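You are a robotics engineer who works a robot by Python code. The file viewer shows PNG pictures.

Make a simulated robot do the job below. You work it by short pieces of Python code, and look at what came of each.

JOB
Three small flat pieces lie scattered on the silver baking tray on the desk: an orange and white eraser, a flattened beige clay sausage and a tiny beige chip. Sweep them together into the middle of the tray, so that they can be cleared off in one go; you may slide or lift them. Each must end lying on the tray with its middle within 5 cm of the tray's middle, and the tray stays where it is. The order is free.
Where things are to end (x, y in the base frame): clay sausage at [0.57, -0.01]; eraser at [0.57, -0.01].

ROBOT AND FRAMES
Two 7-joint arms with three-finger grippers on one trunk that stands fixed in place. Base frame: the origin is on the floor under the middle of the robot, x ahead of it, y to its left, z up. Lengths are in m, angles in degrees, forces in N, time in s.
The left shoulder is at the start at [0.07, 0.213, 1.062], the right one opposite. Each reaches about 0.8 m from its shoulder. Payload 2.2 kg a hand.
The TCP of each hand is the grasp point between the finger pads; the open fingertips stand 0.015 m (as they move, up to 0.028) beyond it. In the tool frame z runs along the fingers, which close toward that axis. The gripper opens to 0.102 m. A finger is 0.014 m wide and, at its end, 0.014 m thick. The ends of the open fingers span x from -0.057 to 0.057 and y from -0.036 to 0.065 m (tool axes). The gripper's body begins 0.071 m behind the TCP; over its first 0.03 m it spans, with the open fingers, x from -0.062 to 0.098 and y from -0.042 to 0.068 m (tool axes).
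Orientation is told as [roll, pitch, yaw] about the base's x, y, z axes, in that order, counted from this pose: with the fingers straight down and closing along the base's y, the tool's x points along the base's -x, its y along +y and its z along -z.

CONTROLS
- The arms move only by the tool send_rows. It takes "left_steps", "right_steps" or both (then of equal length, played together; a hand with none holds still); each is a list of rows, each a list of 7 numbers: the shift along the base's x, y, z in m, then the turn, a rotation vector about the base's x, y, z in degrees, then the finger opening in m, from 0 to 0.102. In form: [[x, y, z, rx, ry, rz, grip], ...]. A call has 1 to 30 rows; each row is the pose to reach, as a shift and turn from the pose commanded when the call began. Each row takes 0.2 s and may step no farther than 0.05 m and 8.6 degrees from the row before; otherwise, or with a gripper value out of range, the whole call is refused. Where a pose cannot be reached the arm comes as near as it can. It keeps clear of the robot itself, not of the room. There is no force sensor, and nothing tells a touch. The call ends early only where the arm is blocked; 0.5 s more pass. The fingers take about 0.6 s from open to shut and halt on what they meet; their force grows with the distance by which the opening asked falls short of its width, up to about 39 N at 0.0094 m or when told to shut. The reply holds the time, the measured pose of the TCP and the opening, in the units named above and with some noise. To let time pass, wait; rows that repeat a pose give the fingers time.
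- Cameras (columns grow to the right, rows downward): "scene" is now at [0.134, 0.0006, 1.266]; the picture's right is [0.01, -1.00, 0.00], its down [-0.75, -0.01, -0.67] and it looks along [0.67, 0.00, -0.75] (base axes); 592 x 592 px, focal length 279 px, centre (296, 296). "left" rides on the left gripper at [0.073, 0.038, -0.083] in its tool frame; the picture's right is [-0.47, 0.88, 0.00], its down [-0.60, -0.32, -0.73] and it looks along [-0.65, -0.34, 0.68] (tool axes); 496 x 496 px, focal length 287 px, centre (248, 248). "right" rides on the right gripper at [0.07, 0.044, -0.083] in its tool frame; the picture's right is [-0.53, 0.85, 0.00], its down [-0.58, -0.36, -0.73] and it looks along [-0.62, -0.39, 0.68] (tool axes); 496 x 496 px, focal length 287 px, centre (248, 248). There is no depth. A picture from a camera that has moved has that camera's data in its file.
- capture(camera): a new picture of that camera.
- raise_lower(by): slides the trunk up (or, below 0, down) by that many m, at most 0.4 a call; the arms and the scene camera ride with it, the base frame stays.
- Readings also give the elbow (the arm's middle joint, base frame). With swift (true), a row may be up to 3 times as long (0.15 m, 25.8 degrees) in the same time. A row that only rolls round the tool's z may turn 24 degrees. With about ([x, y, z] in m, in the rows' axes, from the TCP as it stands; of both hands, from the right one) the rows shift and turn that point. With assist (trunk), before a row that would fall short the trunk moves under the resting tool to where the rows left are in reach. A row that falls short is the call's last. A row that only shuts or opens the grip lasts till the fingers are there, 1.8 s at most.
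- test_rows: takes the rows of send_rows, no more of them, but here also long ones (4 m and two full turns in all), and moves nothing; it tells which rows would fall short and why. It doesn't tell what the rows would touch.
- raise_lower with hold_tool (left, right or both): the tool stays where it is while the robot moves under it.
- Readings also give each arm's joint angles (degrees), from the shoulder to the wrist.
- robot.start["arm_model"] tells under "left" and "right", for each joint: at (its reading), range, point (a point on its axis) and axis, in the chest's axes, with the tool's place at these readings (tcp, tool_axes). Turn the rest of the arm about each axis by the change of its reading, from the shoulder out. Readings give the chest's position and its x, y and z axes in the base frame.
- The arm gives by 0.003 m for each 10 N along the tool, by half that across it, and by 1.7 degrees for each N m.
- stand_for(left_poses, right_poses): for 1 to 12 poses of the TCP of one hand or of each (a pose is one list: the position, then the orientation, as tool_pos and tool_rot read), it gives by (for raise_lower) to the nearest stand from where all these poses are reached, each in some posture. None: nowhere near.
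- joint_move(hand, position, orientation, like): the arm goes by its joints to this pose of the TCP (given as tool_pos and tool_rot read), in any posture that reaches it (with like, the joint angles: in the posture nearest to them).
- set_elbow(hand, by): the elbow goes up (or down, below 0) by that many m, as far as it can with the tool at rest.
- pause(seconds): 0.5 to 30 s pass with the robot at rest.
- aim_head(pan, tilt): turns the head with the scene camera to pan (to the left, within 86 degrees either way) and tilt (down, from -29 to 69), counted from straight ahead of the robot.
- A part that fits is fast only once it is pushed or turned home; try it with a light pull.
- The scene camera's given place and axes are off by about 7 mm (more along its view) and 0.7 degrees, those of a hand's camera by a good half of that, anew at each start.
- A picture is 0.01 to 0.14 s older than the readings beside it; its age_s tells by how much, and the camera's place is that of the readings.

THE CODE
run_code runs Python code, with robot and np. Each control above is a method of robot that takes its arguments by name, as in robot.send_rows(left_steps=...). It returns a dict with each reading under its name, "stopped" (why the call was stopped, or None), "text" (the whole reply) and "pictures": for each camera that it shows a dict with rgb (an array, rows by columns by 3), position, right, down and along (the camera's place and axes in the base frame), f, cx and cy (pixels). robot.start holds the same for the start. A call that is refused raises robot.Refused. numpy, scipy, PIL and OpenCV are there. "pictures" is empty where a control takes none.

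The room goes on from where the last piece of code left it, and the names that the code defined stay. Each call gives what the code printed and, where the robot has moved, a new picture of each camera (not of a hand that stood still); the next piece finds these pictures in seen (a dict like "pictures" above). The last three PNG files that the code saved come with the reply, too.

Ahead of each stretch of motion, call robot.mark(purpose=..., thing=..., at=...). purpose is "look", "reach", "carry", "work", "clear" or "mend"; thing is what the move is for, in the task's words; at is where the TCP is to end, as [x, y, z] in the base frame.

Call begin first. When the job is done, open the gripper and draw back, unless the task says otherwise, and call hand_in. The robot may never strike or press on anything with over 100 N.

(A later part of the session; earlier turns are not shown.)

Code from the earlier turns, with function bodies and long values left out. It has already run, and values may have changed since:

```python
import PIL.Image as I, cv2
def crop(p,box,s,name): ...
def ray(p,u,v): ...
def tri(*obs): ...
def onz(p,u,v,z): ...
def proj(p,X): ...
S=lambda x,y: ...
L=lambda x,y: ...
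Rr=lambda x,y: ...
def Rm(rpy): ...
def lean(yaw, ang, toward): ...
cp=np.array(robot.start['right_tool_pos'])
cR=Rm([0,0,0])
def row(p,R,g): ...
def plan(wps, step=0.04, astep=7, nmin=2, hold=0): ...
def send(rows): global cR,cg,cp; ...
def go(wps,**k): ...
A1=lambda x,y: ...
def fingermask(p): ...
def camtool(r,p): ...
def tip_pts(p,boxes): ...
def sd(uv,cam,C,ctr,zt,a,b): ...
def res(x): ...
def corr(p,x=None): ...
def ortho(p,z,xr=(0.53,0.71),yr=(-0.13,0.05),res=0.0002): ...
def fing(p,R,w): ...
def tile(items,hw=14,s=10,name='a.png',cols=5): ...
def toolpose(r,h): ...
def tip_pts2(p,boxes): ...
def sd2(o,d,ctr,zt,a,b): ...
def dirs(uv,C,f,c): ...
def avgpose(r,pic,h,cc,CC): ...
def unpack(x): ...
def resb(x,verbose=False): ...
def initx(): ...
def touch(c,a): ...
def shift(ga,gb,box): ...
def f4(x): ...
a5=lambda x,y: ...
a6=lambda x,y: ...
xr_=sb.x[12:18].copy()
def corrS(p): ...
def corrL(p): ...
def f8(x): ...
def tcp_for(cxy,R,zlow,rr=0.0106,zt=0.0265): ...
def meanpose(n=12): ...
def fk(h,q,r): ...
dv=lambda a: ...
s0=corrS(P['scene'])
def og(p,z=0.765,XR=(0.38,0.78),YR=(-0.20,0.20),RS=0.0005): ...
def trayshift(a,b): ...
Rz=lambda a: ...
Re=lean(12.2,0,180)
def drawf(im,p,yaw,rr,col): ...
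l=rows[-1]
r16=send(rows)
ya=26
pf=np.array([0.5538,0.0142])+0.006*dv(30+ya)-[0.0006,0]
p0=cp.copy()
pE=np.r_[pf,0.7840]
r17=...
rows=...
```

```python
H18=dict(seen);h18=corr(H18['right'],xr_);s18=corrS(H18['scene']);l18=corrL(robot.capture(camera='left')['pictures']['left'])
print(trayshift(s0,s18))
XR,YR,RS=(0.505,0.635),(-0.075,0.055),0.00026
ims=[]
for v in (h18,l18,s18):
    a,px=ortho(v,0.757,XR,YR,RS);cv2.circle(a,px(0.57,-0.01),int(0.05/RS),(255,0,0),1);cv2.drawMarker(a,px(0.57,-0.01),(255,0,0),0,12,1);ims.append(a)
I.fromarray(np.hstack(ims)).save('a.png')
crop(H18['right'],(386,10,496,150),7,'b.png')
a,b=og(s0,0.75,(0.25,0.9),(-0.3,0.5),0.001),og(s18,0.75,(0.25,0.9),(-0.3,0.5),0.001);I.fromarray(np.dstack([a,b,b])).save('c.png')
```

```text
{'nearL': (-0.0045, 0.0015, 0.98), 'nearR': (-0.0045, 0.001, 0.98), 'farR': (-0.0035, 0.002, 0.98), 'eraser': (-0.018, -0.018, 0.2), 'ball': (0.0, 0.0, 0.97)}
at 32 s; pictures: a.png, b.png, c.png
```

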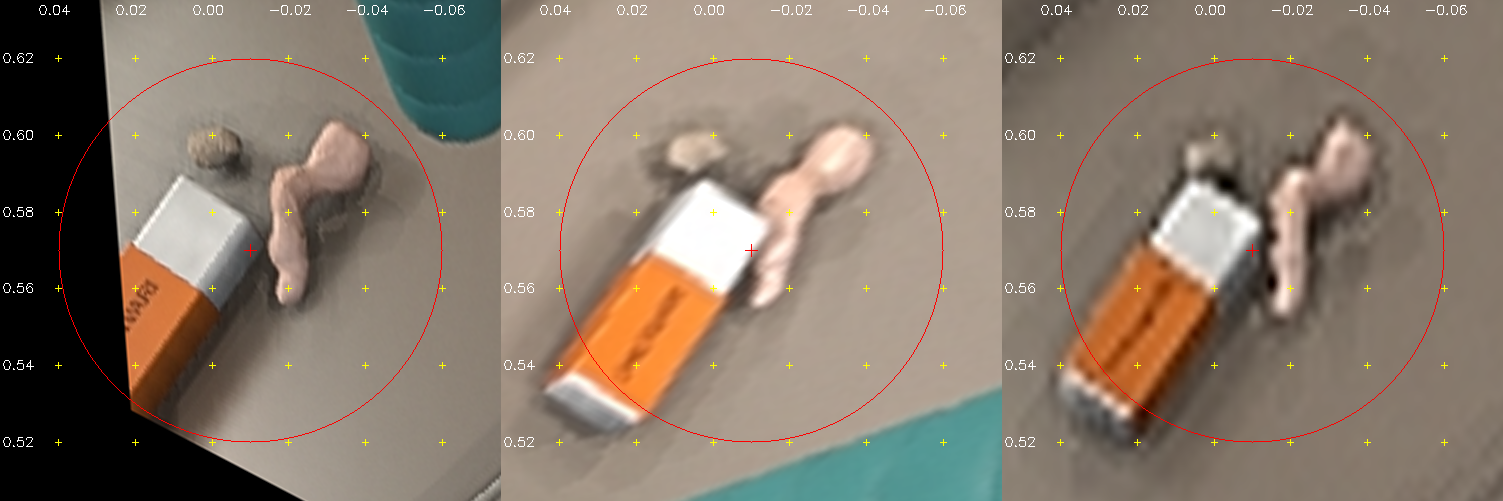

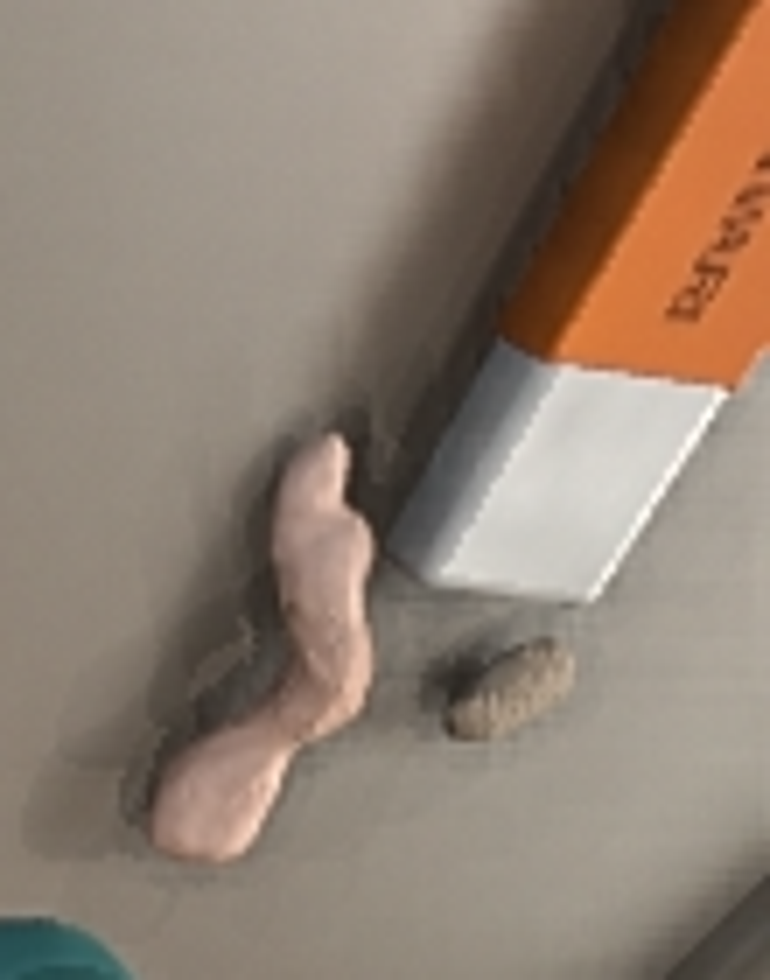

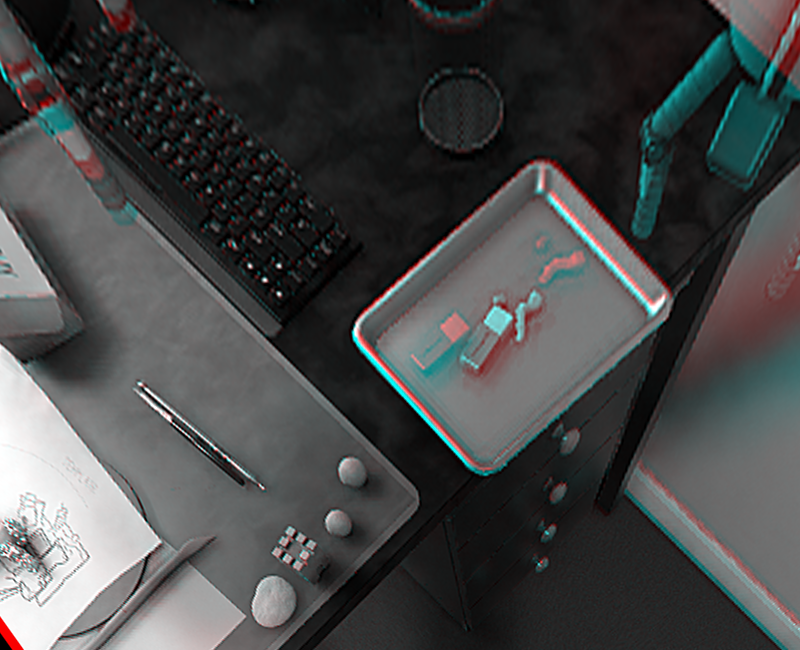

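Request:
hand_in()

```text
Handed in.
```

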